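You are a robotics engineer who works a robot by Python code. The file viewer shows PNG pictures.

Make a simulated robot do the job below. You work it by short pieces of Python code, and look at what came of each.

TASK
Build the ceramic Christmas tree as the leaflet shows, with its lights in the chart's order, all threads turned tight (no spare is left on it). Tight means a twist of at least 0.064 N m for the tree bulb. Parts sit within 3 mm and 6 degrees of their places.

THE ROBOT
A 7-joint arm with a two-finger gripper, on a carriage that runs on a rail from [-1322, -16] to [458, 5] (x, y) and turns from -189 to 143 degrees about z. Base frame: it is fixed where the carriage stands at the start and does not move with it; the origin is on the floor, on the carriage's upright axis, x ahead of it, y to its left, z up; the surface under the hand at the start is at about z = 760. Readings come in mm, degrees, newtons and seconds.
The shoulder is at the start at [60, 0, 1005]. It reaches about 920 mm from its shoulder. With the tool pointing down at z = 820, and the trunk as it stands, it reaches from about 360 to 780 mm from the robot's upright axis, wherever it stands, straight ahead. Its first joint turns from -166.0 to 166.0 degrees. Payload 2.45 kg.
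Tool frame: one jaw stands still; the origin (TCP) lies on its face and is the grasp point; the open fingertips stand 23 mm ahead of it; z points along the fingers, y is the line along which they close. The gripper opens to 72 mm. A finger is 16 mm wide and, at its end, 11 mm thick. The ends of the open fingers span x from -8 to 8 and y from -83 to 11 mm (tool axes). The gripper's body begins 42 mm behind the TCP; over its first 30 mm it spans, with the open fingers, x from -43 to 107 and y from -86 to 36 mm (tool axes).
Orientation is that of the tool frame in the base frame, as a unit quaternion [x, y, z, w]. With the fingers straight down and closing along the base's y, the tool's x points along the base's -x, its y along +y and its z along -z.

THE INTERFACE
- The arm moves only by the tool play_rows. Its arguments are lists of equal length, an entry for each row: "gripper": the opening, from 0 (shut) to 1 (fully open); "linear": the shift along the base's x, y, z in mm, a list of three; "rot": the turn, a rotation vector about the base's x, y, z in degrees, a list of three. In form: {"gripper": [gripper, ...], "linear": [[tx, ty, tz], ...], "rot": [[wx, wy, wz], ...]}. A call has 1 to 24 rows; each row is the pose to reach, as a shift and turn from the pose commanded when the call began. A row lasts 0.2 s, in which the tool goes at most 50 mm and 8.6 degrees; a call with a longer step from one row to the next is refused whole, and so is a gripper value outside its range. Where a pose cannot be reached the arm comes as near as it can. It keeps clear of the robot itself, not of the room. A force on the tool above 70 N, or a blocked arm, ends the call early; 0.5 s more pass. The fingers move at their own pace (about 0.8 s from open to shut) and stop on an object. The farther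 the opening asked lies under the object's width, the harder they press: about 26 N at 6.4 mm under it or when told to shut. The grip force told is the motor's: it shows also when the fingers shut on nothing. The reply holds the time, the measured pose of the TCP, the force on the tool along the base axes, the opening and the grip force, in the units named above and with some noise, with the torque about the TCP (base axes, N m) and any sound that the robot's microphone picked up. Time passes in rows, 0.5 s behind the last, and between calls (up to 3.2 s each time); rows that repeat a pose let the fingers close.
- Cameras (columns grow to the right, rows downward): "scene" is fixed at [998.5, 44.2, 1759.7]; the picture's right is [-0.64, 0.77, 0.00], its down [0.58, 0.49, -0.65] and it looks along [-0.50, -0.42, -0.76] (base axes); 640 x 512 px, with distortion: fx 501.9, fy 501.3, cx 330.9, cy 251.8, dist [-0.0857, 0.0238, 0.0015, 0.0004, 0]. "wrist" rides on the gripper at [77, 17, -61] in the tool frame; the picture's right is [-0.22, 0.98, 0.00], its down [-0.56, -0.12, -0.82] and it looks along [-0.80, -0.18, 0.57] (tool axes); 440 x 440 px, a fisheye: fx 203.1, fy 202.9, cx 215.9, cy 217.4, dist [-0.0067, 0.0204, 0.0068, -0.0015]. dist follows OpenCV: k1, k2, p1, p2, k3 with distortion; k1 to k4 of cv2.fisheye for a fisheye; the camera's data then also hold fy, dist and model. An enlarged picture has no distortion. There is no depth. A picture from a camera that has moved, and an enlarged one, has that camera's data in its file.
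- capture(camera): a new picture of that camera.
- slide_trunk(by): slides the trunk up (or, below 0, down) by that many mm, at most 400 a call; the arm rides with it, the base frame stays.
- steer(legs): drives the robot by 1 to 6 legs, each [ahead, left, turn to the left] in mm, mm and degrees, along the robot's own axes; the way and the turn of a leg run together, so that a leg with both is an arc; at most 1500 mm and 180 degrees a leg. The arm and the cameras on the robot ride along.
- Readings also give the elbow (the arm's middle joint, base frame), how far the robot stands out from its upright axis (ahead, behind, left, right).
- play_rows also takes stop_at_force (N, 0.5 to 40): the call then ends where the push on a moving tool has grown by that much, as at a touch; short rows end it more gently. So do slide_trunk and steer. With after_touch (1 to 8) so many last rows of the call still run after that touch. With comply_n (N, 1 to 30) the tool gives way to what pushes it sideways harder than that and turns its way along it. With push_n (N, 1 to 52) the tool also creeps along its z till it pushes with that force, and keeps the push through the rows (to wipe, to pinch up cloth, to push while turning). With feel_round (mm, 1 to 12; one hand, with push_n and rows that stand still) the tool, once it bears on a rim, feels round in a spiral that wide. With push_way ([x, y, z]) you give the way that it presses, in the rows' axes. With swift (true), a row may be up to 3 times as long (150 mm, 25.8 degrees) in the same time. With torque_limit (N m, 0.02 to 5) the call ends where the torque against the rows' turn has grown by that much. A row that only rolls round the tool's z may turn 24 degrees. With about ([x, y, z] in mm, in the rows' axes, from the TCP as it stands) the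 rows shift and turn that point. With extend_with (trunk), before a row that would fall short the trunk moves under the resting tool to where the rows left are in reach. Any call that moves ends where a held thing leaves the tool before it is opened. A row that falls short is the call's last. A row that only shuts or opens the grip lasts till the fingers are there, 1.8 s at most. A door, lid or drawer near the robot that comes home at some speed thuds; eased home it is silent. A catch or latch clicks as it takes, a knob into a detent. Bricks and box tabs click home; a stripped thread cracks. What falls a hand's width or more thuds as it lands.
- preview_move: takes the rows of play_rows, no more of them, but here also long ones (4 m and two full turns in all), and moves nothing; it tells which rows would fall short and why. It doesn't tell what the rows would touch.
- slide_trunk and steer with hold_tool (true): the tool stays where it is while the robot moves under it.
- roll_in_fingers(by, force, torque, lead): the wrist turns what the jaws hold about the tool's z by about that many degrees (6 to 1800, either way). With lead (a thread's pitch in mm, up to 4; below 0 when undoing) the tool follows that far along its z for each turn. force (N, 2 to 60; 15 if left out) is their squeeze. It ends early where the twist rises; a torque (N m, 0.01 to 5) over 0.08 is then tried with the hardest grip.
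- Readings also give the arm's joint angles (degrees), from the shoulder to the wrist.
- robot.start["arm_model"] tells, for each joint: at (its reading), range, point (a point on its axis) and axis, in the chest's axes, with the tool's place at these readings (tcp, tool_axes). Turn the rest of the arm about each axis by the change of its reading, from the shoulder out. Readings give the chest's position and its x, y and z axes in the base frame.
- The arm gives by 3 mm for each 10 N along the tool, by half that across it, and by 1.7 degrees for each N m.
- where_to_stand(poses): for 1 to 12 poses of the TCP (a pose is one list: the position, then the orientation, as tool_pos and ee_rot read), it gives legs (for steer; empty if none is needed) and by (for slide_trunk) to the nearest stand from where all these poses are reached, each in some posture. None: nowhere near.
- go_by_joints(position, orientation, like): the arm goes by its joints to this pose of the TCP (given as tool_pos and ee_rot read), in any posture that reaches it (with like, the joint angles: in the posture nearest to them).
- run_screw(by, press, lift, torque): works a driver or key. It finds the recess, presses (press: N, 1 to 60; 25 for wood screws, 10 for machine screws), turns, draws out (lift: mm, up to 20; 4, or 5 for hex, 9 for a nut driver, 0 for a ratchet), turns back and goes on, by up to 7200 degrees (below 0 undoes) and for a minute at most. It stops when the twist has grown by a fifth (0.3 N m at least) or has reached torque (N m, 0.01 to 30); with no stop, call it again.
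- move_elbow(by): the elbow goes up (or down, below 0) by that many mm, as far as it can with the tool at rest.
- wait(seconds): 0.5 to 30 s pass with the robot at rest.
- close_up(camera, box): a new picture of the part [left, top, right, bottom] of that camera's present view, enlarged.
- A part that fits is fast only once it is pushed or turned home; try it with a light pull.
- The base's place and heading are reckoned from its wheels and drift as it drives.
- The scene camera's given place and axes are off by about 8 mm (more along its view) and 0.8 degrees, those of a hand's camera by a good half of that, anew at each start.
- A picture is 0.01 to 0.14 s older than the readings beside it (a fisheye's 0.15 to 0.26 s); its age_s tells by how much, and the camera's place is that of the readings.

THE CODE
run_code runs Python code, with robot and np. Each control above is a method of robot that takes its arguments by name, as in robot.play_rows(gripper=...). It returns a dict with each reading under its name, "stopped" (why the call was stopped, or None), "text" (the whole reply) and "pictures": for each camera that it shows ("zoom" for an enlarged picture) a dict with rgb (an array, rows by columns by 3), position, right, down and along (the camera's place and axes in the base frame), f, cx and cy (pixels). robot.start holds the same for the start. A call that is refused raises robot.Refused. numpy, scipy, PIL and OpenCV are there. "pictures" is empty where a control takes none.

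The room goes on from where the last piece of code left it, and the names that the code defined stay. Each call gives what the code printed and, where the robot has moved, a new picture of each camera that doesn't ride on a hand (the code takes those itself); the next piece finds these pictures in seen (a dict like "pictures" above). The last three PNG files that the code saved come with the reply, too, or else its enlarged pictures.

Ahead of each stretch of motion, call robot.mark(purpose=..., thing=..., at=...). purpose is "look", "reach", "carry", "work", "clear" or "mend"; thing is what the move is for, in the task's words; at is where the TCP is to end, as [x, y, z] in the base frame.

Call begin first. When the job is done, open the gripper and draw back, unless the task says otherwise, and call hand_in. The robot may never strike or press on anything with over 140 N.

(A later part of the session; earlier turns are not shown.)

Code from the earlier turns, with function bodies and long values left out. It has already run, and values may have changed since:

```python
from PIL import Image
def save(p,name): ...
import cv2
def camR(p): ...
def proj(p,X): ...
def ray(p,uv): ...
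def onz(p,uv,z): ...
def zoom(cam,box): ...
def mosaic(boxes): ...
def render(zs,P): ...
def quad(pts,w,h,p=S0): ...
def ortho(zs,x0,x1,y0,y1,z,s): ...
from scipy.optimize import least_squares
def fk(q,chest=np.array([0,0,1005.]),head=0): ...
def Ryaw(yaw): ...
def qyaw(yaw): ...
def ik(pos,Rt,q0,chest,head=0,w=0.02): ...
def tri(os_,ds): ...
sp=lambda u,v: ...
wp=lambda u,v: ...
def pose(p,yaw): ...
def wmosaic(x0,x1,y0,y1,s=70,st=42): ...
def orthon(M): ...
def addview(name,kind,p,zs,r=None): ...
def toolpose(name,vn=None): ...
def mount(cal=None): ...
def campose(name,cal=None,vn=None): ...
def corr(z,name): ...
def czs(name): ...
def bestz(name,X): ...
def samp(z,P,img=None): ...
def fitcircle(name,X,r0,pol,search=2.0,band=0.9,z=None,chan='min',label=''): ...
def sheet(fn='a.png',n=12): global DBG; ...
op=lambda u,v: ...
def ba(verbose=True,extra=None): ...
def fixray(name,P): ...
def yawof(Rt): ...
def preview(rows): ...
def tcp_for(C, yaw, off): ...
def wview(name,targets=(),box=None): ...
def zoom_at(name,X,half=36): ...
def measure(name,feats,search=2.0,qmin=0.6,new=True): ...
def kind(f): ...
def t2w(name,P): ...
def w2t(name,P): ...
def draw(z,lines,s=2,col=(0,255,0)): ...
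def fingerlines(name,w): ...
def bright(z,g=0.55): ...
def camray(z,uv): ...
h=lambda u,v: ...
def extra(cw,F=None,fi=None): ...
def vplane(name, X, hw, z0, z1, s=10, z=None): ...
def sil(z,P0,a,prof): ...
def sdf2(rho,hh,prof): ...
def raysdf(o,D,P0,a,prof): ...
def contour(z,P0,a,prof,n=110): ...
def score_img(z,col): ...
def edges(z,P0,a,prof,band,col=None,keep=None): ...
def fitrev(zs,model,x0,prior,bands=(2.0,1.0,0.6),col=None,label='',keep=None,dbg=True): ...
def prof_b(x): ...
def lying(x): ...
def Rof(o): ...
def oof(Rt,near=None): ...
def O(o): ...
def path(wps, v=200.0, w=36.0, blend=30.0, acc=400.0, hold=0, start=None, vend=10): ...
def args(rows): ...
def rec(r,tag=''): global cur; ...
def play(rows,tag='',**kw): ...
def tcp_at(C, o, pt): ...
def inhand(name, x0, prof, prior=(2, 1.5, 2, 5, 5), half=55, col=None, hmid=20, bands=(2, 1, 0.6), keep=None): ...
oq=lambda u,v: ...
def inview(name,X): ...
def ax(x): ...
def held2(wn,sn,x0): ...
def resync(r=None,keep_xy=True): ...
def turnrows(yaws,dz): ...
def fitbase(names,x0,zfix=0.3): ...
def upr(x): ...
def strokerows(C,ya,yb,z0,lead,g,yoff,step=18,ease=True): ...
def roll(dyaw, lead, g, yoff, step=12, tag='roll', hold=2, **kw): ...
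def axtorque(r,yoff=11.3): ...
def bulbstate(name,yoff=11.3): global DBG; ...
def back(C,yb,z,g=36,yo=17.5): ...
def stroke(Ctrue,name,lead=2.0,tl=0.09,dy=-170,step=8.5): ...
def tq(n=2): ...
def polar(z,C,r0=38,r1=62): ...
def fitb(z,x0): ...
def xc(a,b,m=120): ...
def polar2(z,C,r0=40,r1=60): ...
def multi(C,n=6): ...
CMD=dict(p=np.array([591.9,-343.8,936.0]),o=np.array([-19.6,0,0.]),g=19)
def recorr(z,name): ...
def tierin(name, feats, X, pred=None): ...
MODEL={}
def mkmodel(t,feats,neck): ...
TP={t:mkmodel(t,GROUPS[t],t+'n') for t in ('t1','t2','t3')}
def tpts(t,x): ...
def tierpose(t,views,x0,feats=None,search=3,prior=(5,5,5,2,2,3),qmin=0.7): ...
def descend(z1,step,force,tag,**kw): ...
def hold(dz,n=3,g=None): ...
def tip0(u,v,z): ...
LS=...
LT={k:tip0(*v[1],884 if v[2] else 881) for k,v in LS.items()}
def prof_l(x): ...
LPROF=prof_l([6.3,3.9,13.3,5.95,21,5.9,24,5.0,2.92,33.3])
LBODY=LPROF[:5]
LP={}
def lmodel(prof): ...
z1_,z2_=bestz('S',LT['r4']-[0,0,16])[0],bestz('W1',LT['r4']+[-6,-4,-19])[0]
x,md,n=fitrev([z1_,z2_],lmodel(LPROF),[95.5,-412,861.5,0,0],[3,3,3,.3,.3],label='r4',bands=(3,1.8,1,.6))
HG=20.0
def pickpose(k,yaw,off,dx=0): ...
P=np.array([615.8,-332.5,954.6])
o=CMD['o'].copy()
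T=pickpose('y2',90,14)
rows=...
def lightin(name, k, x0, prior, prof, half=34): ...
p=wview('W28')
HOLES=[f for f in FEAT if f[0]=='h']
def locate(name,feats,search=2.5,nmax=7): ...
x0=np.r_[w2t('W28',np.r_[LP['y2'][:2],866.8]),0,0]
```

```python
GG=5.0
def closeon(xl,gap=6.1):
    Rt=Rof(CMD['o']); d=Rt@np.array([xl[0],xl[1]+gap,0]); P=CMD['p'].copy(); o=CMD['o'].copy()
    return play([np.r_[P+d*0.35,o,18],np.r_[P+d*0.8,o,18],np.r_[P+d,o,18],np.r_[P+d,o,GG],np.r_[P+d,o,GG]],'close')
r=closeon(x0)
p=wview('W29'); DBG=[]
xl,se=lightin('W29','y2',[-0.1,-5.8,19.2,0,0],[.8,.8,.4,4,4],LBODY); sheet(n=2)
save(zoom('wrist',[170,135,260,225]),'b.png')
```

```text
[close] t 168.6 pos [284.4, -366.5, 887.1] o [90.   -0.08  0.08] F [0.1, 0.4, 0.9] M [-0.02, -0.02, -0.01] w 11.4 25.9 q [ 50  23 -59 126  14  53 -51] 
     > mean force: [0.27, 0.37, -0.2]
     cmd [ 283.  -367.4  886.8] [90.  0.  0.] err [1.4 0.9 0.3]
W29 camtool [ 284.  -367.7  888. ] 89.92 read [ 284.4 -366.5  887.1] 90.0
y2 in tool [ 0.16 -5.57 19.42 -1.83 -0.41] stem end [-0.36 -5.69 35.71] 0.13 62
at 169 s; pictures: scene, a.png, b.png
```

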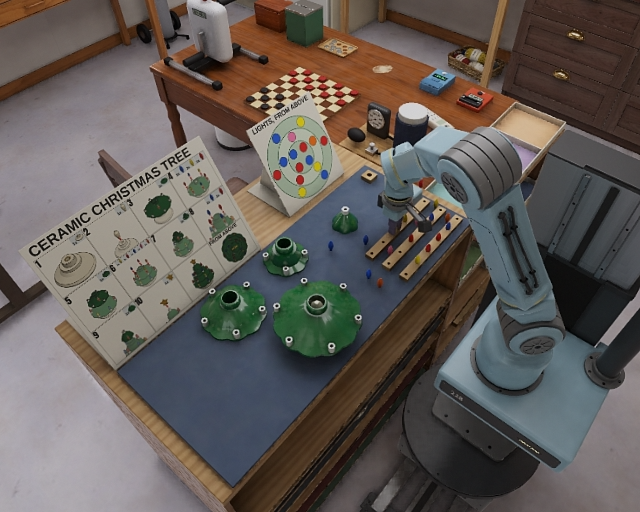

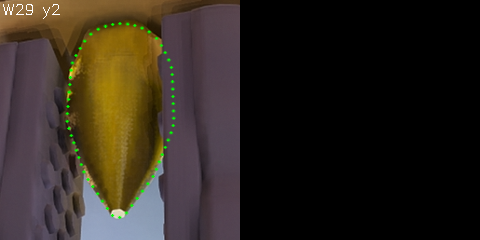

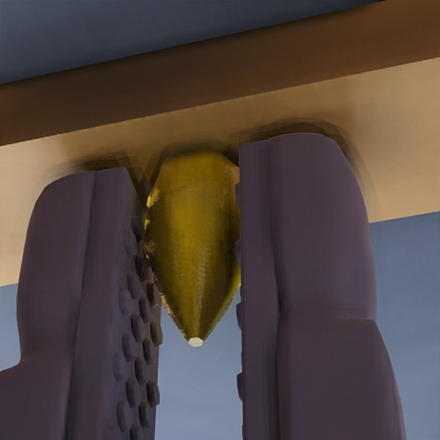

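```python
def scene_tier(t,x0,**kw):
    VIEWS['S9']['zs']=[]; return tierpose(t,['S9'],x0,**kw)
DBG=[]; TP['t1']=scene_tier('t1',[596,-333,911.1,0,0,0.7],prior=(5,5,.3,.3,.3,3)); DBG=[]
def carry(k,t,f,yaw,se,ztop,via=None):
    S=tpts(t,TP[t])[f]; T=tcp_at(S+[0,0,5],yaw,se); P=CMD['p'].copy()
    robot.mark(purpose='carry',thing=LS[k][0]+' light',at=(T-[0,0,14.3]).round(1).tolist())
    d=T[:2]-P[:2]; u=d/np.linalg.norm(d); y0=CMD['o'][0]
    zt=max(ztop,T[2]+22)
    wps=[(P+[0,0,16],y0,None,60),(np.r_[P[:2]+u*12,P[2]+50],y0+(yaw-y0)*0.05,None,140)]
    if via is None: via=[np.r_[T[:2]-u*min(170,np.linalg.norm(d)*0.6),zt]]
    for i,v in enumerate(via): wps.append((v,y0+(yaw-y0)*(0.2+0.6*(i+1)/(len(via)+1)),None))
    wps+=[(np.r_[T[:2],zt],yaw,None),(T,yaw,None,55)]
    rows=path(wps,blend=[5,20]+[50]*len(via)+[min(25,(zt-T[2])*0.5)],hold=1)
    return play(rows,'carry '+k)
r=carry('y2','t1','t1e',90,np.array([-0.3,-5.7,35.8]),975)
def aim(name,k,t,f,xl0,zs=.4):
    global DBG
    p=wview(name); DBG=[]
    xl,se=lightin(name,k,xl0,[.8,.5,zs,4,3],LPROF,half=38)
    x=tierpose(t,[name],TP[t],prior=(3,3,1.5,.5,.5,3))
    S=w2t(name,tpts(t,x)[f]); print('socket in tool',S.round(2),'offset',(S-se).round(2))
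    n=max(i.shape[0] for i in DBG); Image.fromarray(np.hstack([cv2.resize(i,(240,240)) for i in DBG[:7]])).save('a.png'); DBG=[]
    return xl,se,S,x
xl,se,S,x=aim('W30','y2','t1','t1e',[-0.1,-5.7,19.4,0,0])
zw=zoom('wrist',[165,115,255,205]); zs=zoom_at('S9',tpts('t1',TP['t1'])['t1e']+[0,0,10],42)
Image.fromarray(np.hstack([cv2.resize(zw['rgb'],(512,512)),zs['rgb']])).save('b.png')
```

```text
t1 pose [ 595.36 -333.13  911.07    0.07   -0.01    0.76] sd [0.14 0.13 0.27 0.09 0.09 0.04] ['S9:t1a', 'S9:t1b', 'S9:t1c', 'S9:t1d', 'S9:t1e', 'S9:t1f', 'S9:t1n'] maxres 1.2
[carry y2] t 171.6 pos [560.9, -405.7, 952.7] o [90.  0.  0.] F [-1.0, -0.9, -0.2] M [0.06, 0.01, 0.03] w 11.4 25.5 q [ 18  31 -60 102   8  76 -20] 
     cmd [ 560.6 -405.2  951.8] [90.  0.  0.] err [ 0.3 -0.5  0.9]
W30 camtool [ 560.9 -405.4  952.2] 90.04 read [ 560.9 -405.7  952.7] 90.0
y2 in tool [-2.08 -7.13 19.46  9.58  7.08] stem end [ 0.59 -5.16 35.42] 0.18 68
t1 pose [ 594.79 -334.24  909.7     0.05    0.07    0.82] sd [0.17 0.09 0.28 0.25 0.16 0.1 ] ['W30:t1d', 'W30:t1e', 'W30:t1f'] maxres 0.1
socket in tool [-1.04 -6.48 42.74] offset [-1.63 -1.32  7.33]
at 172 s; pictures: scene, a.png, b.png
```

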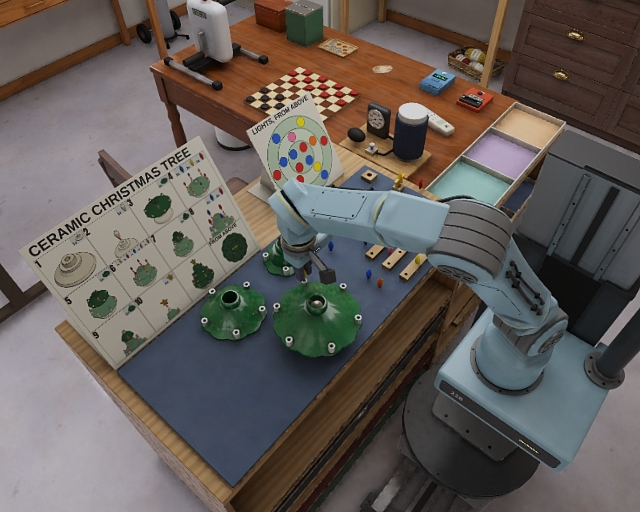

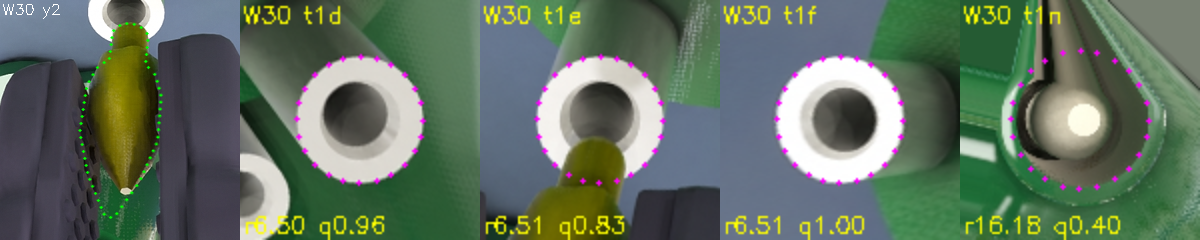

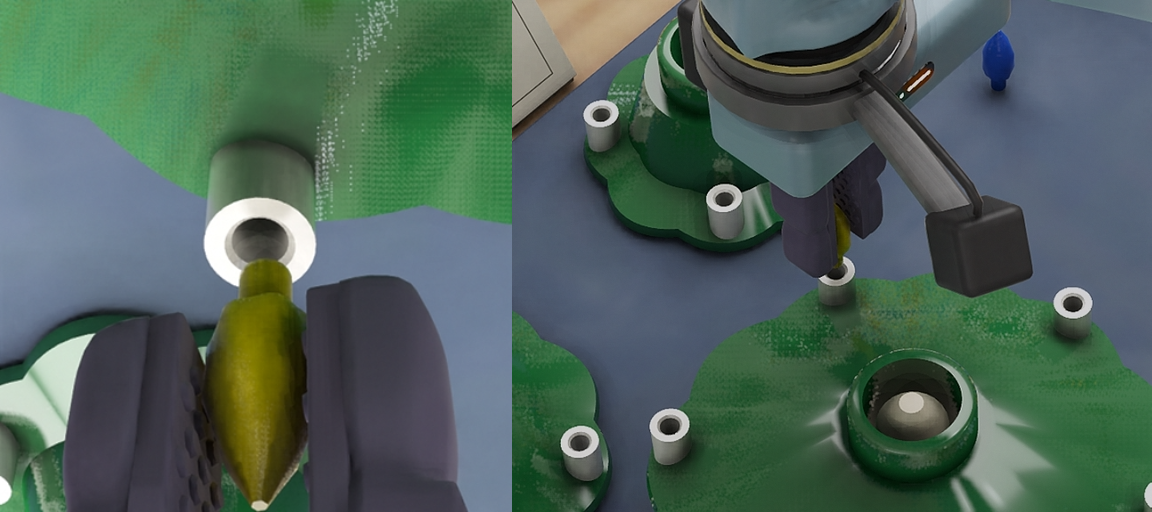

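```python
def score_img(z,col):
    I=np.asarray(z['rgb']).astype(np.float32)
    if col is None: return I
    r,g,b=I[...,0],I[...,1],I[...,2]; s=r+g+b+40
    v={'red':(r-np.maximum(g,b)),'pink':r-g,'orange':(r-np.maximum(g*1.3,b)),'yellow':np.minimum(r,g*1.15)-b,'blue':b-np.maximum(g*1.25,r*1.5)}[col]
    return (300*v/s)[...,None]
def lightin(name,k,x0,prior,prof,half=34,held=False,z=None):
    tp,Rt=toolpose(name)
    def mod(x):
        a=np.array([x[3],x[4],57.3]); a/=np.linalg.norm(a); return tp+Rt@(x[:3]-17*a),Rt@a,prof
    z=z or zoom_at(name,tp+Rt@np.array(x0[:3]),half+8)
    def keep(uv):
        if not len(uv): return np.zeros(0,bool)
        o=(z['position']-tp)@Rt; D=ray(z,uv)@Rt; hid=np.zeros(len(uv),bool)
        for xx in (8.5,4,0):
            Q=o+D*((xx-o[0])/D[:,0])[:,None]; hid|=(Q[:,1]>-0.4)&(Q[:,2]<23.8)
        return ~hid
    x,md,n=fitrev([z],mod,x0,prior,label=name+' '+k,bands=(1.8,1.0,.6),col=LS[k][0],keep=keep)
    a=np.array([x[3],x[4],57.3]); a/=np.linalg.norm(a)
    print(k,'in tool',x.round(2),'stem end',(x[:3]+16.3*a).round(2),round(md,2),n); return x,x[:3]+16.3*a
DBG=[]
for nm,pf,x0 in (('W28',LBODY,[-.3,-15,19.4,0,0]),('W29',LBODY,[-.1,-5.7,19.4,0,0]),('W30',LPROF,[-.1,-5.7,19.4,0,0])):
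    zz=[z for z in czs(nm)]; P=t2w(nm,x0[:3])[0]
    xl,se=lightin(nm,'y2',x0,[.8,.5,.4,3,3],pf,z=bestz(nm,P)[0])
sheet(n=3)
```

```text
y2 in tool [  0.91 -14.45  17.96  -1.7   -0.74] stem end [  0.43 -14.66  34.25] 0.07 110
y2 in tool [ 0.47 -5.34 19.49 -1.21  0.73] stem end [ 0.12 -5.14 35.78] 0.14 47
y2 in tool [ 0.41 -5.08 19.54 -2.62 -1.49] stem end [-0.34 -5.5  35.81] 0.07 69
at 172 s; pictures: a.png
```

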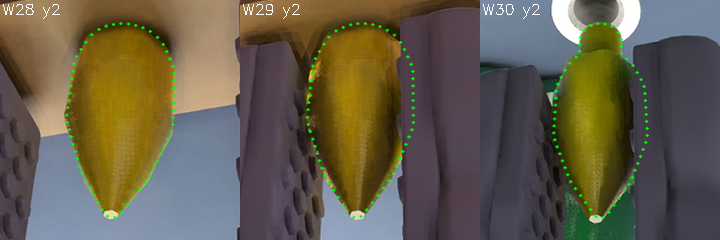

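```python
def insert(S,se,force=4,over=1.5,step=2.0,tag='insert'):
    Rt=Rof(CMD['o']); d=Rt@np.array([S[0]-se[0],S[1]-se[1],0]); P=CMD['p']+d; gap=S[2]-se[2]
    zseat=P[2]-gap-9.3
    zs=[P[2]-0.3*gap,P[2]-0.65*gap]+list(np.arange(P[2]-gap+0.3,zseat-over,-step))+[zseat-over]
    rows=[np.r_[P[:2],z,CMD['o'],CMD['g']] for z in zs]; z0=cur['tool_pos'][2]
    r=play(rows,tag,stop_at_force=force)
    if r['stopped']: CMD['p'][2]=r['tool_pos'][2]-0.3
    print('   went down',round(z0-r['tool_pos'][2],1),'of',round(gap+9.3,1)); return r,zseat
r,zseat=insert(S,se)
p=wview('W31'); DBG=[]
x=tierpose('t1',['W31'],TP['t1'],feats=['t1d','t1f','t1c'],prior=(3,3,1.5,.5,.5,3)); print('socket in tool',w2t('W31',tpts('t1',x)['t1e']).round(2)); DBG=[]
zw=zoom('wrist',[165,115,255,205]); zs=zoom_at('S9',tpts('t1',TP['t1'])['t1e']+[0,0,10],42)
Image.fromarray(np.hstack([cv2.resize(zw['rgb'],(512,512)),zs['rgb']])).save('b.png')
```

```text
[insert] t 173.8 pos [559.4, -406.1, 938.0] o [90.   -0.08  0.08] F [0.0, 1.1, 1.0] M [0.0, -0.02, -0.05] w 11.4 25.1 q [ 19  32 -60 104  10  74 -20] STOP: stopped in row 9: the force on the tool changed by as much as was asked; the commanded pose now lies on the row's line, as far along as the tool got
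     > stopped in row 9: the force on the tool changed by as much as was asked; the commanded pose now lies on the row's line, as far along as the tool got
     cmd [ 559.6 -405.9  934. ] [90.  0.  0.] err [-0.2 -0.2  4. ]
   went down 14.7 of 16.2
W31 camtool [ 560.  -406.1  937.6] 89.95 read [ 559.4 -406.1  938. ] 90.0
t1 pose [ 595.58 -333.87  910.94    0.07   -0.03    0.18] sd [0.57 0.27 0.4  0.48 0.49 0.19] ['W31:t1d', 'W31:t1f'] maxres 0.0
socket in tool [ 0.32 -5.31 26.98]
at 174 s; pictures: scene, b.png
```

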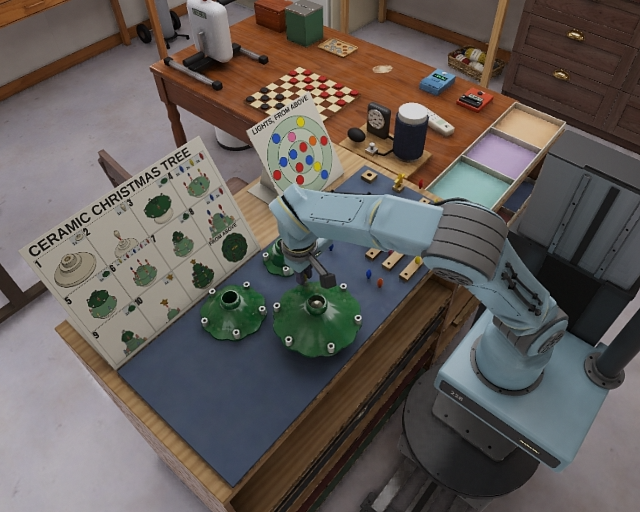

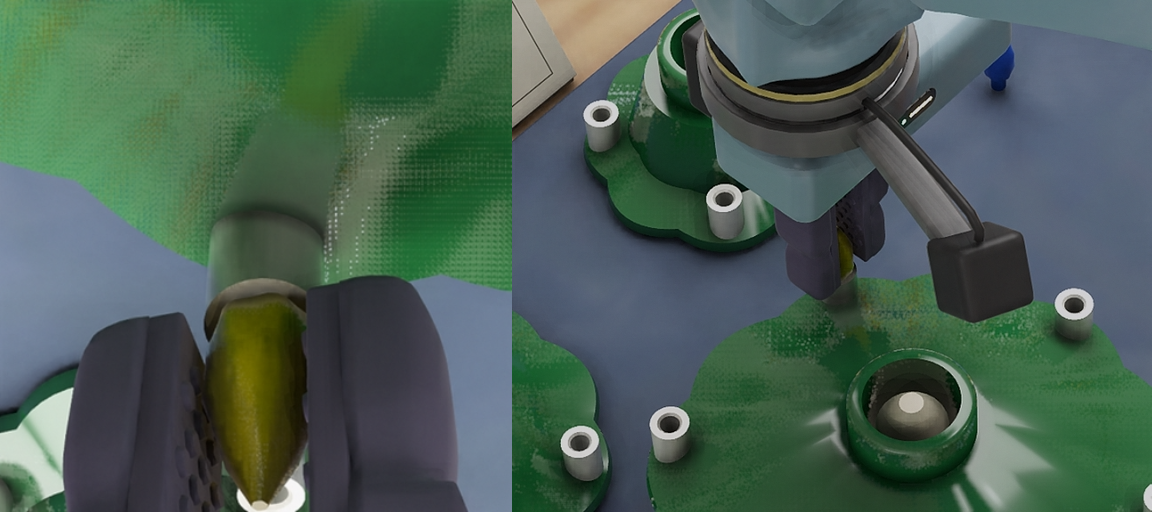

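```python
robot.mark(purpose='work',thing='yellow light',at=CMD['p'].round(1).tolist())
r=play(hold(-1.5,1)+hold(-3.0,3),'press')
p=wview('W32'); x=tierpose('t1',['W32'],TP['t1'],feats=['t1d','t1f','t1c'],prior=(3,3,1.5,1.5,1.5,3)); print('socket in tool',w2t('W32',tpts('t1',x)['t1e']).round(2)); DBG=[]
r=play(hold(2.5,1)+hold(4.6,3),'pull')
p=wview('W33'); x=tierpose('t1',['W33'],TP['t1'],feats=['t1d','t1f','t1c'],prior=(3,3,1.5,1.5,1.5,3)); print('socket in tool',w2t('W33',tpts('t1',x)['t1e']).round(2)); DBG=[]
zw2=zoom('wrist',[165,115,255,205]); Image.fromarray(np.hstack([cv2.resize(z['rgb'],(700,700)) for z in (zw,zw2)])).save('b.png')
```

```text
[press] t 174.7 pos [559.6, -404.9, 936.2] o [90.   -0.08  0.08] F [1.6, 0.0, 4.0] M [0.02, 0.01, 0.02] w 11.4 25.7 q [ 20  32 -59 104  10  73 -20] 
     > mean force: [0.49, -0.01, 4.53]
     cmd [ 559.6 -405.9  934.7] [90.  0.  0.] err [0.  1.  1.5]
W32 camtool [ 559.2 -405.4  935.8] 89.92 read [ 559.6 -404.9  936.2] 90.0
t1 pose [ 595.33 -333.26  910.79    0.25   -0.09    0.01] sd [1.44 0.66 0.92 1.15 1.3  0.47] ['W32:t1d', 'W32:t1f'] maxres 0.0
socket in tool [ 0.09 -5.48 25.6 ]
[pull] t 175.6 pos [559.8, -405.2, 939.0] o [90.  0.  0.] F [1.2, 0.5, 0.1] M [0.02, -0.02, 0.01] w 11.4 25.7 q [ 19  32 -60 104  10  74 -20] 
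     > mean force: [-0.16, 0.49, -0.02]
     cmd [ 559.6 -405.9  939.3] [90.  0.  0.] err [ 0.2  0.7 -0.3]
W33 camtool [ 560.  -404.5  939.6] 89.98 read [ 559.8 -405.2  939. ] 90.0
t1 pose [ 595.85 -332.66  911.13   -0.05   -0.13   -0.  ] sd [1.4  0.64 0.92 1.15 1.31 0.45] ['W33:t1d', 'W33:t1f'] maxres 0.0
socket in tool [ 0.39 -5.46 28.21]
at 176 s; pictures: scene, b.png
```

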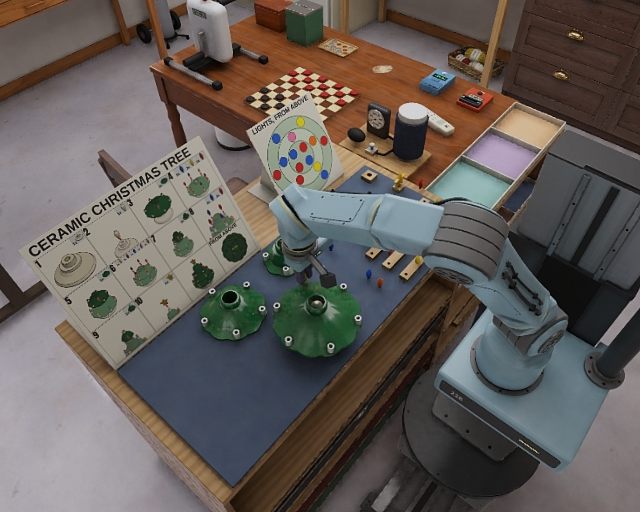

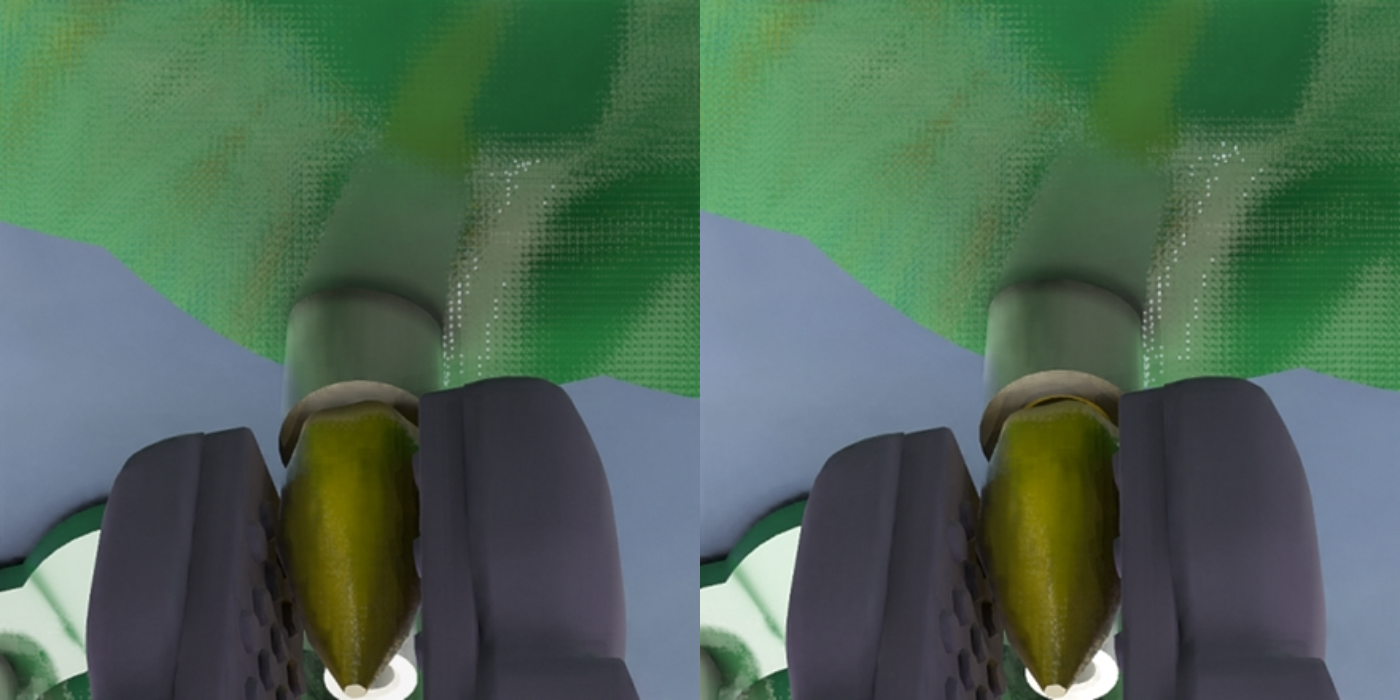

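```python
r=play(hold(-3,1)+hold(-5.5,1)+hold(-8.0,3),'press')
p=wview('W34'); x=tierpose('t1',['W34'],TP['t1'],feats=['t1d','t1f','t1c'],prior=(3,3,1.5,1.5,1.5,3)); print('socket in tool',w2t('W34',tpts('t1',x)['t1e']).round(2)); DBG=[]
xs=scene_tier('t1',TP['t1'],prior=(3,3,1,2,2,3)); DBG=[]
zw1=zoom('wrist',[165,115,255,205])
r=play(hold(3,1)+hold(6,1)+hold(7.6,3),'pull')
p=wview('W35'); x=tierpose('t1',['W35'],TP['t1'],feats=['t1d','t1f','t1c'],prior=(3,3,1.5,1.5,1.5,3)); print('socket in tool',w2t('W35',tpts('t1',x)['t1e']).round(2)); DBG=[]
zw2=zoom('wrist',[165,115,255,205]); Image.fromarray(np.hstack([cv2.resize(z['rgb'],(700,700)) for z in (zw1,zw2)])).save('b.png')
```

```text
[press] t 176.8 pos [559.5, -406.3, 934.1] o [90.   -0.08  0.08] F [-0.2, -1.6, 3.4] M [0.05, 0.01, 0.02] w 11.4 26.3 q [ 20  32 -59 104  11  73 -20] 
     > mean force: [0.26, -0.12, 5.85]
     cmd [ 559.6 -405.9  931.3] [90.  0.  0.] err [-0.1 -0.4  2.8]
W34 camtool [ 558.9 -405.7  934.1] 89.96 read [ 559.5 -406.3  934.1] 90.0
t1 pose [ 595.84 -333.15  910.98    0.07   -0.13    0.79] sd [1.67 2.47 1.43 1.5  1.34 1.71] ['W34:t1f'] maxres 0.0
socket in tool [ 0.51 -3.82 23.32]
t1 pose [ 594.34 -335.34  912.95    5.11   -2.57   -0.33] sd [0.43 0.36 0.83 0.21 0.18 0.13] ['S9:t1a', 'S9:t1d', 'S9:t1f'] maxres 1.0
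[pull] t 177.8 pos [559.8, -406.3, 939.4] o [90.    0.08  0.08] F [0.7, 0.0, -0.9] M [0.03, 0.0, -0.01] w 11.4 25.8 q [ 19  32 -60 104  10  74 -20] 
     > mean force: [0.1, -0.33, -0.45]
     cmd [ 559.6 -405.9  938.9] [90.  0.  0.] err [ 0.2 -0.4  0.5]
W35 camtool [ 560.6 -404.8  939.7] 90.04 read [ 559.8 -406.3  939.4] 90.0
t1 pose [ 595.28 -333.28  911.47   -0.24    0.02    0.67] sd [1.42 0.63 0.93 1.16 1.3  0.46] ['W35:t1d', 'W35:t1f'] maxres 0.0
socket in tool [ 0.06 -5.47 27.76]
at 178 s; pictures: scene, b.png
```

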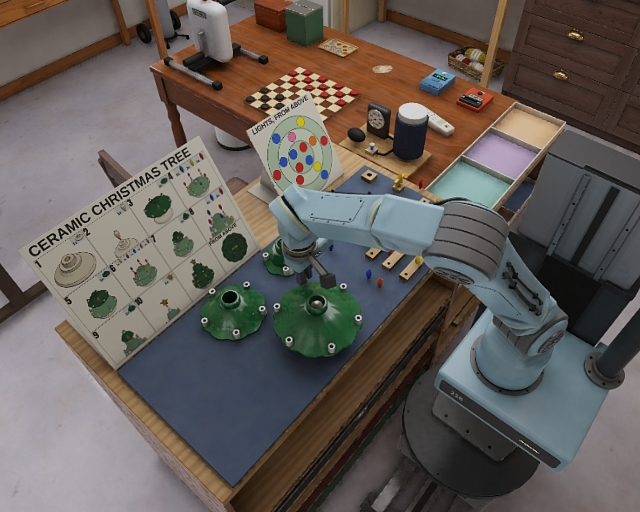

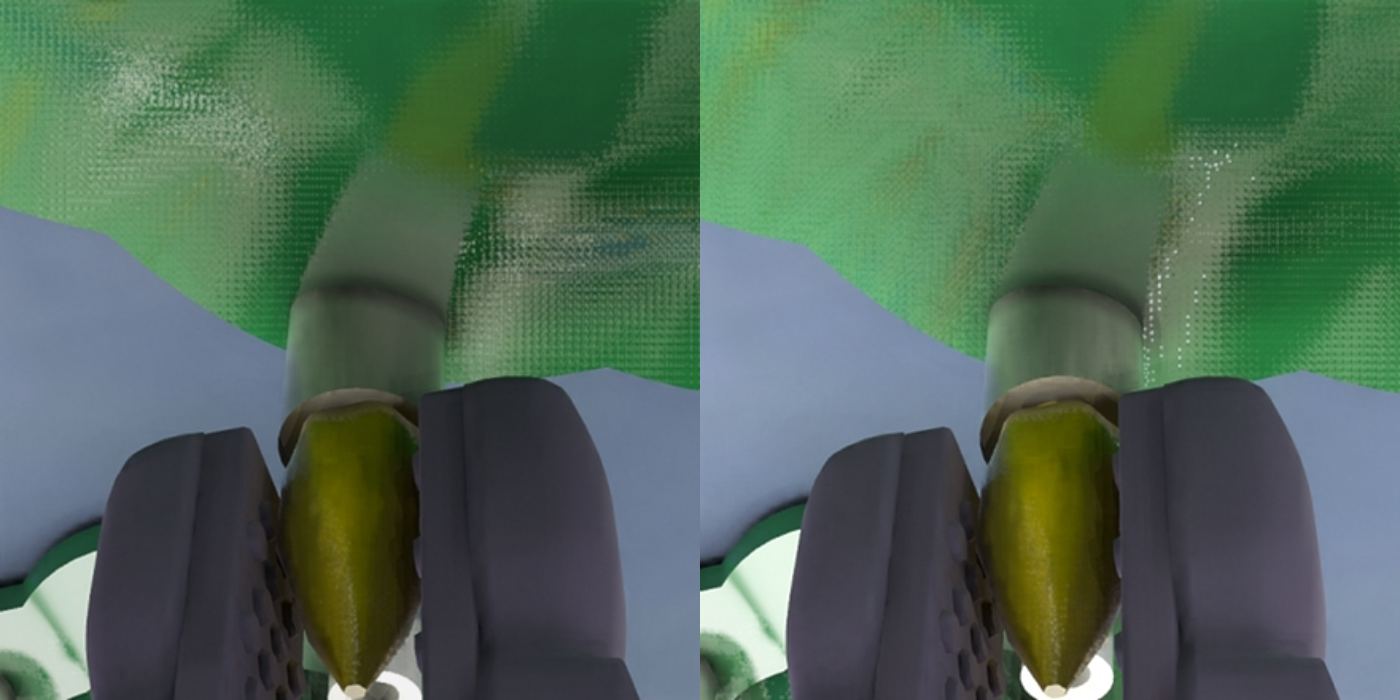

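```python
def release(k,g=19.5):
    P=CMD['p'].copy(); o=CMD['o'].copy(); ty=Rof(o)[:,1]
    robot.mark(purpose='clear',thing=(LS[k][0]+' light') if k in LS else k,at=(P+ty*3+[0,0,28]).round(1).tolist())
    return play([np.r_[P,o,g],np.r_[P+ty*1.2,o,g],np.r_[P+ty*3+[0,0,2],o,g],np.r_[P+ty*3.3+[0,0,12],o,g],np.r_[P+ty*3.3+[0,0,27],o,g]],'let go')
def release_rows(g=19.5):
    P=CMD['p'].copy(); o=CMD['o'].copy(); ty=Rof(o)[:,1]
    return [np.r_[P,o,g],np.r_[P+ty*1.5,o,g],np.r_[P+ty*3.2+[0,0,1.5],o,g]]
def topick(k,yaw,ztop,prev=None,dx=0,via=()):
    # let go of what was just set (prev), rise, and come down round light k
    if prev is not None:
        P=CMD['p'].copy()
        robot.mark(purpose='clear',thing=prev,at=(P+[0,0,28]).round(1).tolist())
        play(release_rows(),'let go')
    P=CMD['p'].copy(); y0=CMD['o'][0]; T=pickpose(k,yaw,14,dx)
    robot.mark(purpose='reach',thing=LS[k][0]+' light',at=pickpose(k,yaw,6,dx).round(1).tolist())
    d=T[:2]-P[:2]; L=np.linalg.norm(d); u=d/L; zt=max(ztop,P[2]+44)
    mid=np.r_[P[:2]+u*min(L*0.55,max(30,(P[0]-490)/max(0.3,-u[0]))),zt]
    wps=[(np.r_[P[:2],zt],y0,None,110),(mid,y0+(yaw-y0)*0.45,28)]+[(v,y0+(yaw-y0)*0.7,None) for v in via]+[(T+[0,0,58],yaw,28),(T+[0,0,26],yaw,None,75),(T,yaw,None,45)]
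    rows=path(wps,blend=[16,50]+[40]*len(via)+[24,5],hold=1)
    return play(rows,'to '+k)
NV=[40]
def nm():
    NV[0]+=1; return f'W{NV[0]}'
def look_light(k,feats=None):
    global DBG
    name=nm(); p=wview(name); DBG=[]
    ob=locate(name,feats or (HOLES+['top','t3a','t3b','t3d','blk']),nmax=5); DBG=[]
    cz=866.8 if LS[k][2] else LP[k][2]
    x0=np.r_[w2t(name,np.r_[LP[k][:2],cz]),0,0]; print('   map says',x0[:3].round(2))
    xl,se=lightin(name,k,x0,[.7,.7,.15,1.5,1.5],LBODY if LS[k][2] else LPROF)
    return x0,xl
P=CMD['p'].copy(); P[2]=936.9
play([np.r_[(P+CMD['p'])/2,CMD['o'],GG],np.r_[P,CMD['o'],GG]],'seat')
topick('b3',90,985,prev='yellow light')
x0,xl=look_light('b3'); sheet('a.png',n=1)
DBG=[]; x=scene_tier('t1',TP['t1'],prior=(5,5,.3,1,1,3)); DBG=[]
save(zoom_at('S9',np.array([590,-345,915]),42),'b.png')
```

```text
[seat] t 178.5 pos [558.8, -405.2, 938.4] o [90.  0.  0.] F [0.9, -0.1, 0.8] M [0.02, 0.02, 0.06] w 11.4 26.0 q [ 19  32 -59 104  10  74 -20] 
     cmd [ 559.6 -405.9  936.9] [90.  0.  0.] err [-0.8  0.7  1.5]
[let go] t 179.6 pos [563.9, -405.2, 938.2] o [90.    0.08  0.08] F [-0.6, 0.4, 0.3] M [0.01, 0.01, -0.01] w 19.2 0.1 q [ 19  32 -59 104  10  74 -20] 
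     cmd [ 562.8 -405.9  938.4] [90.  0.  0.] err [ 1.1  0.7 -0.2]
[to b3] t 182.4 pos [429.7, -451.1, 884.7] o [90.    0.08  0.08] F [-0.5, 0.2, 0.5] M [-0.03, -0.03, 0.01] w 28.0 0.0 q [ 40  34 -54 109  17  64 -37] 
     cmd [ 428.8 -451.4  884.5] [90.  0.  0.] err [0.9 0.3 0.2]
W41 camtool [ 429.  -451.1  884.6] 89.93 read [ 429.7 -451.1  884.7] 90.0
locate W41 [ 0.19 -0.34  0.76 -0.02  0.01  0.04] ['h25', 't3a', 't3b', 'top', 't3d'] maxres 1.2 tcp [ 429.51 -451.44  885.43] err [ 0.75 -0.05  0.95]
   map says [  0.05 -14.72  20.97]
b3 in tool [ -0.03 -14.64  20.9   -0.16  -0.09] stem end [ -0.08 -14.66  37.2 ] 0.06 106
t1 pose [ 595.45 -332.97  911.01    0.1     0.03   -0.01] sd [0.14 0.14 0.27 0.11 0.1  0.05] ['S9:t1a', 'S9:t1b', 'S9:t1c', 'S9:t1d', 'S9:t1f', 'S9:t1n'] maxres 1.0
at 182 s; pictures: scene, a.png, b.png
```

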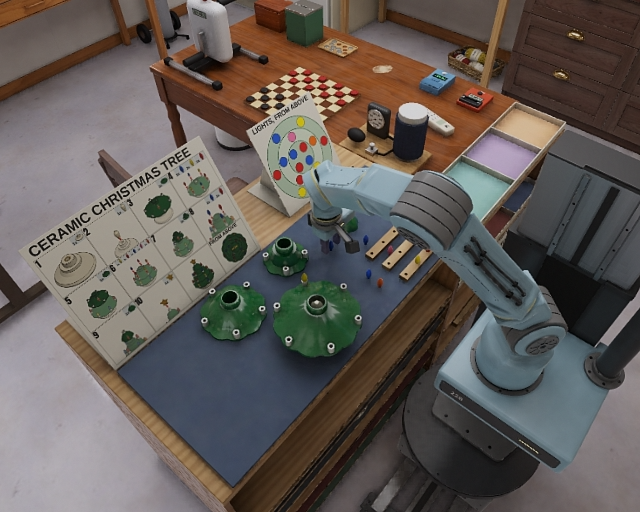

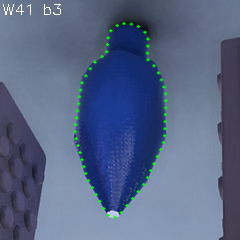

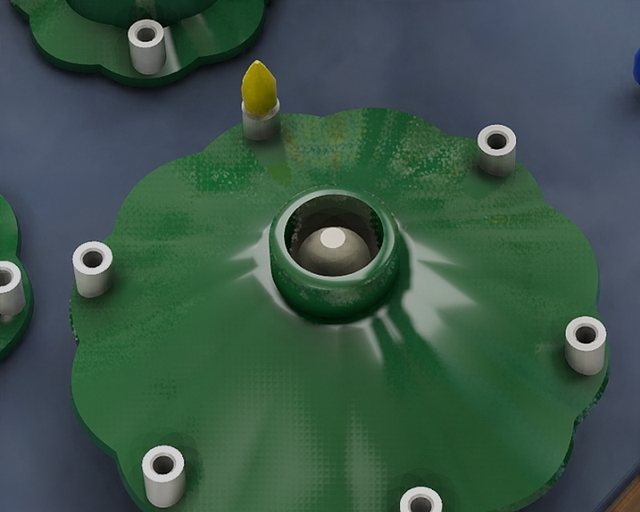

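```python
TP['t1']=x.copy()
def closeon(xl,gap=6.1):
    Rt=Rof(CMD['o']); dz=float(np.clip(xl[2]-20,-1,1.2)); dz=0 if abs(dz)<0.5 else dz
    d=Rt@np.array([xl[0],xl[1]+gap,dz]); P=CMD['p'].copy(); o=CMD['o'].copy()
    r=play([np.r_[P+d*0.35,o,18],np.r_[P+d*0.8,o,18],np.r_[P+d,o,18],np.r_[P+d,o,GG],np.r_[P+d,o,GG]],'close')
    assert 10.3<r['width']<12.5 and not r['stopped'], 'bad grip'
    return xl[2]-dz*0.8
OCC=set()
def aim(k,t,f,zc,show='a.png'):
    global DBG
    name=nm(); p=wview(name); DBG=[]
    xl,se=lightin(name,k,[0,-5.6,zc,0,0],[.8,.5,.25,3,3],LPROF,half=38)
    x=tierpose(t,[name],TP[t],feats=[g for g in MODEL[t] if g not in OCC],prior=(2,2,1.0,.15,.15,1))
    S=w2t(name,tpts(t,x)[f]); print('socket in tool',S.round(2),'offset',(S-se).round(2))
    zw=zoom('wrist',[165,115,255,205]); DBG=[cv2.resize(zw['rgb'],(240,240))]+DBG
    Image.fromarray(np.hstack([cv2.resize(i,(240,240)) for i in DBG[:7]])).save(show); DBG=[]
    return xl,se,S,x
zc=closeon((x0[:3]+xl[:3])/2)
OCC.add('t1e')
r=carry('b3','t1','t1d',90,np.array([-0.1,-5.6,zc+16.3]),987,via=[np.array([500,-425,985])])
xl,se,S,x=aim('b3','t1','t1d',zc)
```

```text
[close] t 184.0 pos [420.0, -451.1, 882.2] o [90.  0.  0.] F [0.4, -0.1, -0.1] M [-0.01, 0.01, 0.02] w 11.1 17.6 q [ 41  34 -54 109  17  64 -38] 
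     > mean force: [0.46, -0.21, 0.12]
     cmd [ 420.2 -451.4  883.5] [90.  0.  0.] err [-0.2  0.3 -1.3]
[carry b3] t 187.0 pos [642.6, -404.1, 951.9] o [90.  0.  0.] F [0.9, -0.5, 0.2] M [0.02, -0.01, 0.02] w 11.1 17.8 q [ 16  36 -58  93   9  82 -14] 
     cmd [ 642.5 -404.7  952.3] [90.  0.  0.] err [ 0.1  0.6 -0.4]
W42 camtool [ 641.9 -402.5  952.7] 89.98 read [ 642.6 -404.1  951.9] 90.0
b3 in tool [-1.78 -5.74 20.19  0.3   0.88] stem end [-1.69 -5.49 36.49] 0.12 60
t1 pose [ 595.77 -333.51  911.24    0.08    0.11   -0.05] sd [0.09 0.09 0.14 0.13 0.1  0.07] ['W42:t1c', 'W42:t1f', 'W42:t1n'] maxres 0.4
socket in tool [-2.01 -5.02 41.27] offset [-0.32  0.47  4.78]
at 187 s; pictures: scene, a.png
```

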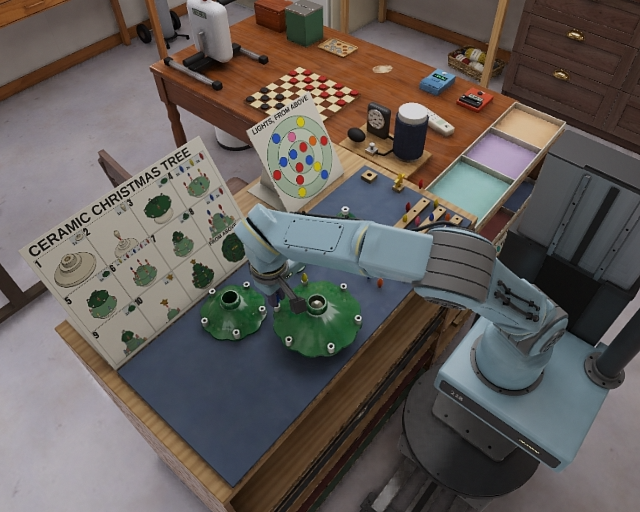

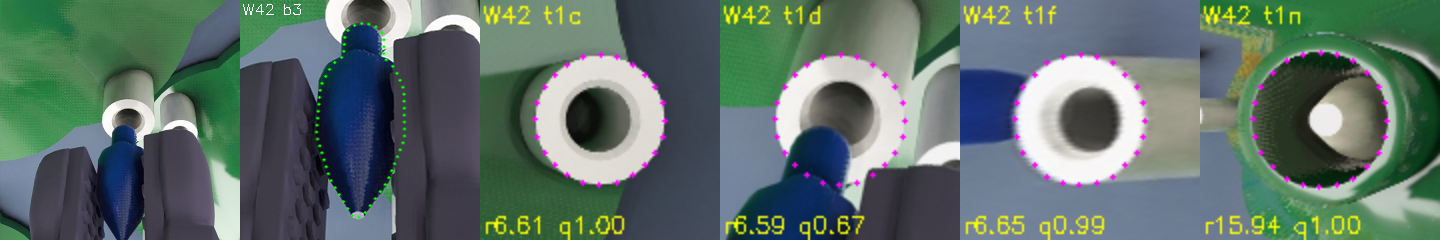

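```python
VIEWS['S9']['zs']=[]
zs=zoom_at('S9',tpts('t1',TP['t1'])['t1d']+[0,0,10],42)
tp,Rt=toolpose(f'W{NV[0]}')
L=sil(zs,tp+Rt@(xl[:3]-[0,0,17]),Rt[:,2],LPROF)
im=draw(zs,L,s=3); uv=(proj(zs,tp+Rt@xl[:3])[0]*3).astype(int)
Image.fromarray(im[max(0,uv[1]-300):uv[1]+300,max(0,uv[0]-300):uv[0]+300]).save('a.png')
DBG=[]
for zsg in (0.25,1.5): lightin(f'W{NV[0]}','b3',[0,-5.6,zc,0,0],[1.5,.5,zsg,3,3],LPROF,half=38)
DBG=[]
```

```text
b3 in tool [-1.77 -5.81 20.19  0.3   0.5 ] stem end [-1.69 -5.67 36.49] 0.11 60
b3 in tool [-2.   -5.91 20.43  0.55  0.48] stem end [-1.85 -5.77 36.72] 0.11 60
at 187 s; pictures: a.png
```

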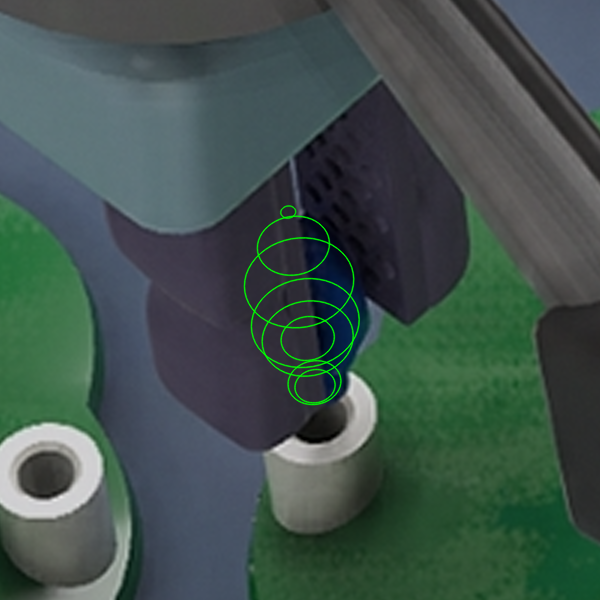

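```python
def insert(S,se,force=2.5,tag='insert'):
    Rt=Rof(CMD['o']); d=Rt@np.array([S[0]-se[0],S[1]-se[1],0]); P=CMD['p']+d; gap=S[2]-se[2]
    zseat=P[2]-gap-9.3
    zs=[P[2]-0.3*gap,P[2]-0.7*gap,P[2]-gap-0.3,P[2]-gap-2.3,P[2]-gap-5,P[2]-gap-7.5,zseat+0.3,zseat-0.3]
    rows=[np.r_[P[:2],z,CMD['o'],CMD['g']] for z in zs]; z0=P[2]
    r=play(rows,tag,stop_at_force=force)
    if r['stopped']: CMD['p'][2]=r['tool_pos'][2]-0.2
    print('   went down about',round(z0-r['tool_pos'][2],1),'of',round(gap+9.3,1)); return r,zseat
def seated(t,f,se):
    global DBG
    name=nm(); p=wview(name)
    x=tierpose(t,[name],TP[t],feats=[g for g in MODEL[t] if g not in OCC and g!=f],prior=(1.5,1.5,.7,.15,.15,1)); DBG=[]
    S=w2t(name,tpts(t,x)[f]); dep=se[2]-S[2]; print('socket in tool',S.round(2),'stem depth',round(dep,1))
    save(zoom('wrist',[165,115,255,205]),'b.png'); return dep
se=np.array([-1.2,-5.55,35.9])
r,zseat=insert(S,se)
dep=seated('t1','t1d',se)
```

```text
[insert] t 188.8 pos [642.8, -405.1, 937.2] o [90.  0.  0.] F [-0.1, -0.2, 0.4] M [-0.01, -0.02, 0.02] w 11.1 17.9 q [ 16  37 -57  94  11  79 -14] 
     cmd [ 643.  -405.5  937.4] [90.  0.  0.] err [-0.2  0.4 -0.2]
   went down about 15.1 of 14.7
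W43 camtool [ 644.2 -405.2  936.9] 89.93 read [ 642.8 -405.1  937.2] 90.0
t1 pose [ 596.51 -333.37  909.4     0.1     0.06   -0.04] sd [0.12 0.15 0.18 0.15 0.15 0.13] ['W43:t1c', 'W43:t1n'] maxres 0.2
socket in tool [-0.04 -5.56 27.84] stem depth 8.1
at 189 s; pictures: scene, b.png
```

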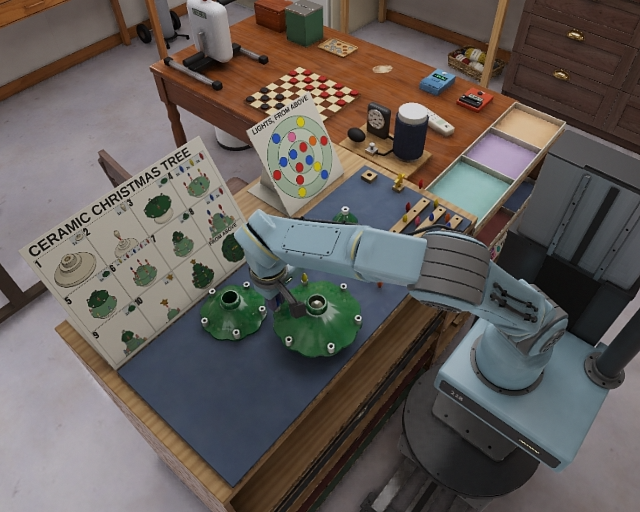

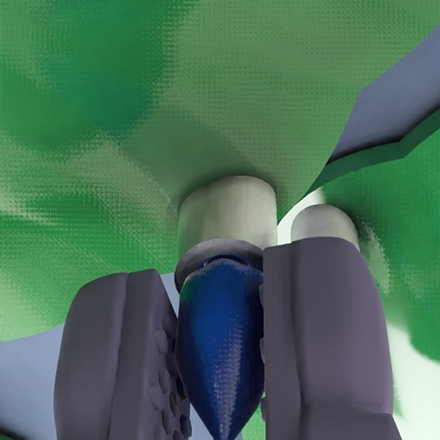

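```python
def insert(S,se,force=2.5,tag='insert'):
    Rt=Rof(CMD['o']); d=Rt@np.array([S[0]-se[0],S[1]-se[1],0]); P=CMD['p']+d; gap=S[2]-se[2]
    zseat=P[2]-gap-9.3
    zs=[P[2]-0.3*gap,P[2]-0.7*gap,P[2]-gap-0.3,P[2]-gap-2.3,P[2]-gap-5,P[2]-gap-7.7,zseat,zseat-0.7,zseat-0.7]
    rows=[np.r_[P[:2],z,CMD['o'],CMD['g']] for z in zs]; z0=P[2]
    r=play(rows,tag,stop_at_force=force)
    if r['stopped']: CMD['p'][2]=r['tool_pos'][2]-0.2
    print('   went down about',round(z0-r['tool_pos'][2],1),'of',round(gap+9.3,1)); return r,zseat
def closeon(xl,gap=6.1):
    Rt=Rof(CMD['o']); dz=float(np.clip(xl[2]-20,-1,1.2)); dz=0 if abs(dz)<1.0 else dz*0.5
    d=Rt@np.array([xl[0],xl[1]+gap,dz]); P=CMD['p'].copy(); o=CMD['o'].copy()
    r=play([np.r_[P+d*0.35,o,18],np.r_[P+d*0.8,o,18],np.r_[P+d,o,18],np.r_[P+d,o,GG],np.r_[P+d,o,GG]],'close')
    assert 10.3<r['width']<12.5 and not r['stopped'], 'bad grip'
def fetch(k,yaw,ztop,prev,feats=None,dx=0,via=()):
    global DBG
    r=topick(k,yaw,ztop,prev=prev,dx=dx,via=via); assert not r['stopped']
    x0,xl=look_light(k,feats); ims=DBG[:]
    bad=np.linalg.norm(x0[:2]-xl[:2])>1.2 or np.abs(xl[3:]).max()>5
    if bad: sheet('a.png',n=1); raise RuntimeError('light not as mapped')
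    c=(x0[:3]+xl[:3])/2; c[0]-=dx
    closeon(c)
    name=nm(); wview(name); locate(name,feats or (HOLES+['top','t3a','t3b','t3d','blk']),nmax=5); DBG=[]
    cz=866.8 if LS[k][2] else LP[k][2]; m=w2t(name,np.r_[LP[k][:2],cz]); print('   map says',m.round(2))
    xl,se=lightin(name,k,[m[0],-5.6,m[2],0,0],[.8,.5,.1,3,3],LBODY if LS[k][2] else LPROF)
    DBG=ims+DBG; sheet('c.png',n=2)
    return m[2],se
OCC.add('t1d')
zc,se=fetch('r2',90,985,'blue light')
r=carry('r2','t1','t1c',75,se,994)
xl,se,S,x=aim('r2','t1','t1c',zc)
```

```text
[let go] t 189.9 pos [646.0, -405.6, 939.1] o [90.    0.08  0.08] F [0.1, -0.3, 0.1] M [-0.04, -0.03, -0.03] w 19.2 0.1 q [ 16  38 -57  94  11  80 -14] 
     cmd [ 646.2 -405.5  938.9] [90.  0.  0.] err [-0.2 -0.1  0.2]
[to r2] t 193.8 pos [290.3, -318.9, 887.3] o [90.  0.  0.] F [-0.3, -0.8, -0.4] M [-0.02, 0.01, 0.02] w 28.3 0.0 q [ 41  17 -65 134  11  48 -46] 
     cmd [ 291.2 -319.3  886.8] [90.  0.  0.] err [-0.9  0.4  0.5]
W44 camtool [ 292.4 -317.4  887. ] 90.04 read [ 290.3 -318.9  887.3] 90.0
locate W44 [ 0.83  0.29 -0.37  0.01 -0.03 -0.  ] ['h05', 'h14', 'h15', 'h12', 'h24'] maxres 0.3 tcp [ 292.16 -317.88  886.79] err [ 0.99  1.39 -0.01]
   map says [ -1.38 -15.    19.99]
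r2 in tool [ -1.53 -14.78  19.94  -1.82  -0.34] stem end [ -2.04 -14.87  36.23] 0.12 99
[close] t 195.5 pos [282.9, -321.9, 886.8] o [90.  0.  0.] F [-0.6, -0.3, 0.4] M [0.0, -0.01, 0.04] w 11.3 17.5 q [ 44  17 -64 134  11  48 -47] 
     > mean force: [0.43, -0.19, 0.47]
     cmd [ 282.4 -320.7  886.8] [90.  0.  0.] err [ 0.5 -1.2  0. ]
W45 camtool [ 282.3 -320.3  887.1] 89.91 read [ 282.9 -321.9  886.8] 90.0
locate W45 [ 0.32  1.07  0.22  0.   -0.03  0.01] ['h05', 'h14', 'h12', 'h15', 'h24'] maxres 0.5 tcp [ 282.94 -320.05  887.18] err [0.56 0.67 0.38]
   map says [ 0.79 -5.77 20.38]
r2 in tool [ 0.65 -5.46 20.38 -2.99 -0.66] stem end [-0.19 -5.65 36.66] 0.13 59
[carry r2] t 199.5 pos [683.9, -334.4, 952.9] o [74.89  0.02 -0.16] F [0.5, -0.7, 0.5] M [-0.01, 0.0, 0.0] w 11.3 17.7 q [  2  35 -64  99  11  80   8] 
     cmd [ 683.9 -334.3  952.6] [75.  0.  0.] err [ 0.  -0.1  0.3]
W46 camtool [ 684.3 -333.5  953.9] 74.94 read [ 683.9 -334.4  952.9] 74.89
r2 in tool [-1.99 -6.14 23.26 -0.19 -0.41] stem end [-2.04 -6.26 39.56] 0.1 66
t1 pose [ 595.42 -334.09  910.58    0.12    0.05   -0.02] sd [0.09 0.06 0.09 0.08 0.06 0.05] ['W46:t1a', 'W46:t1b', 'W46:t1c', 'W46:t1f', 'W46:t1n'] maxres 1.2
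socket in tool [-1.67 -5.69 42.87] offset [0.37 0.57 3.3 ]
at 200 s; pictures: scene, c.png, a.png
```

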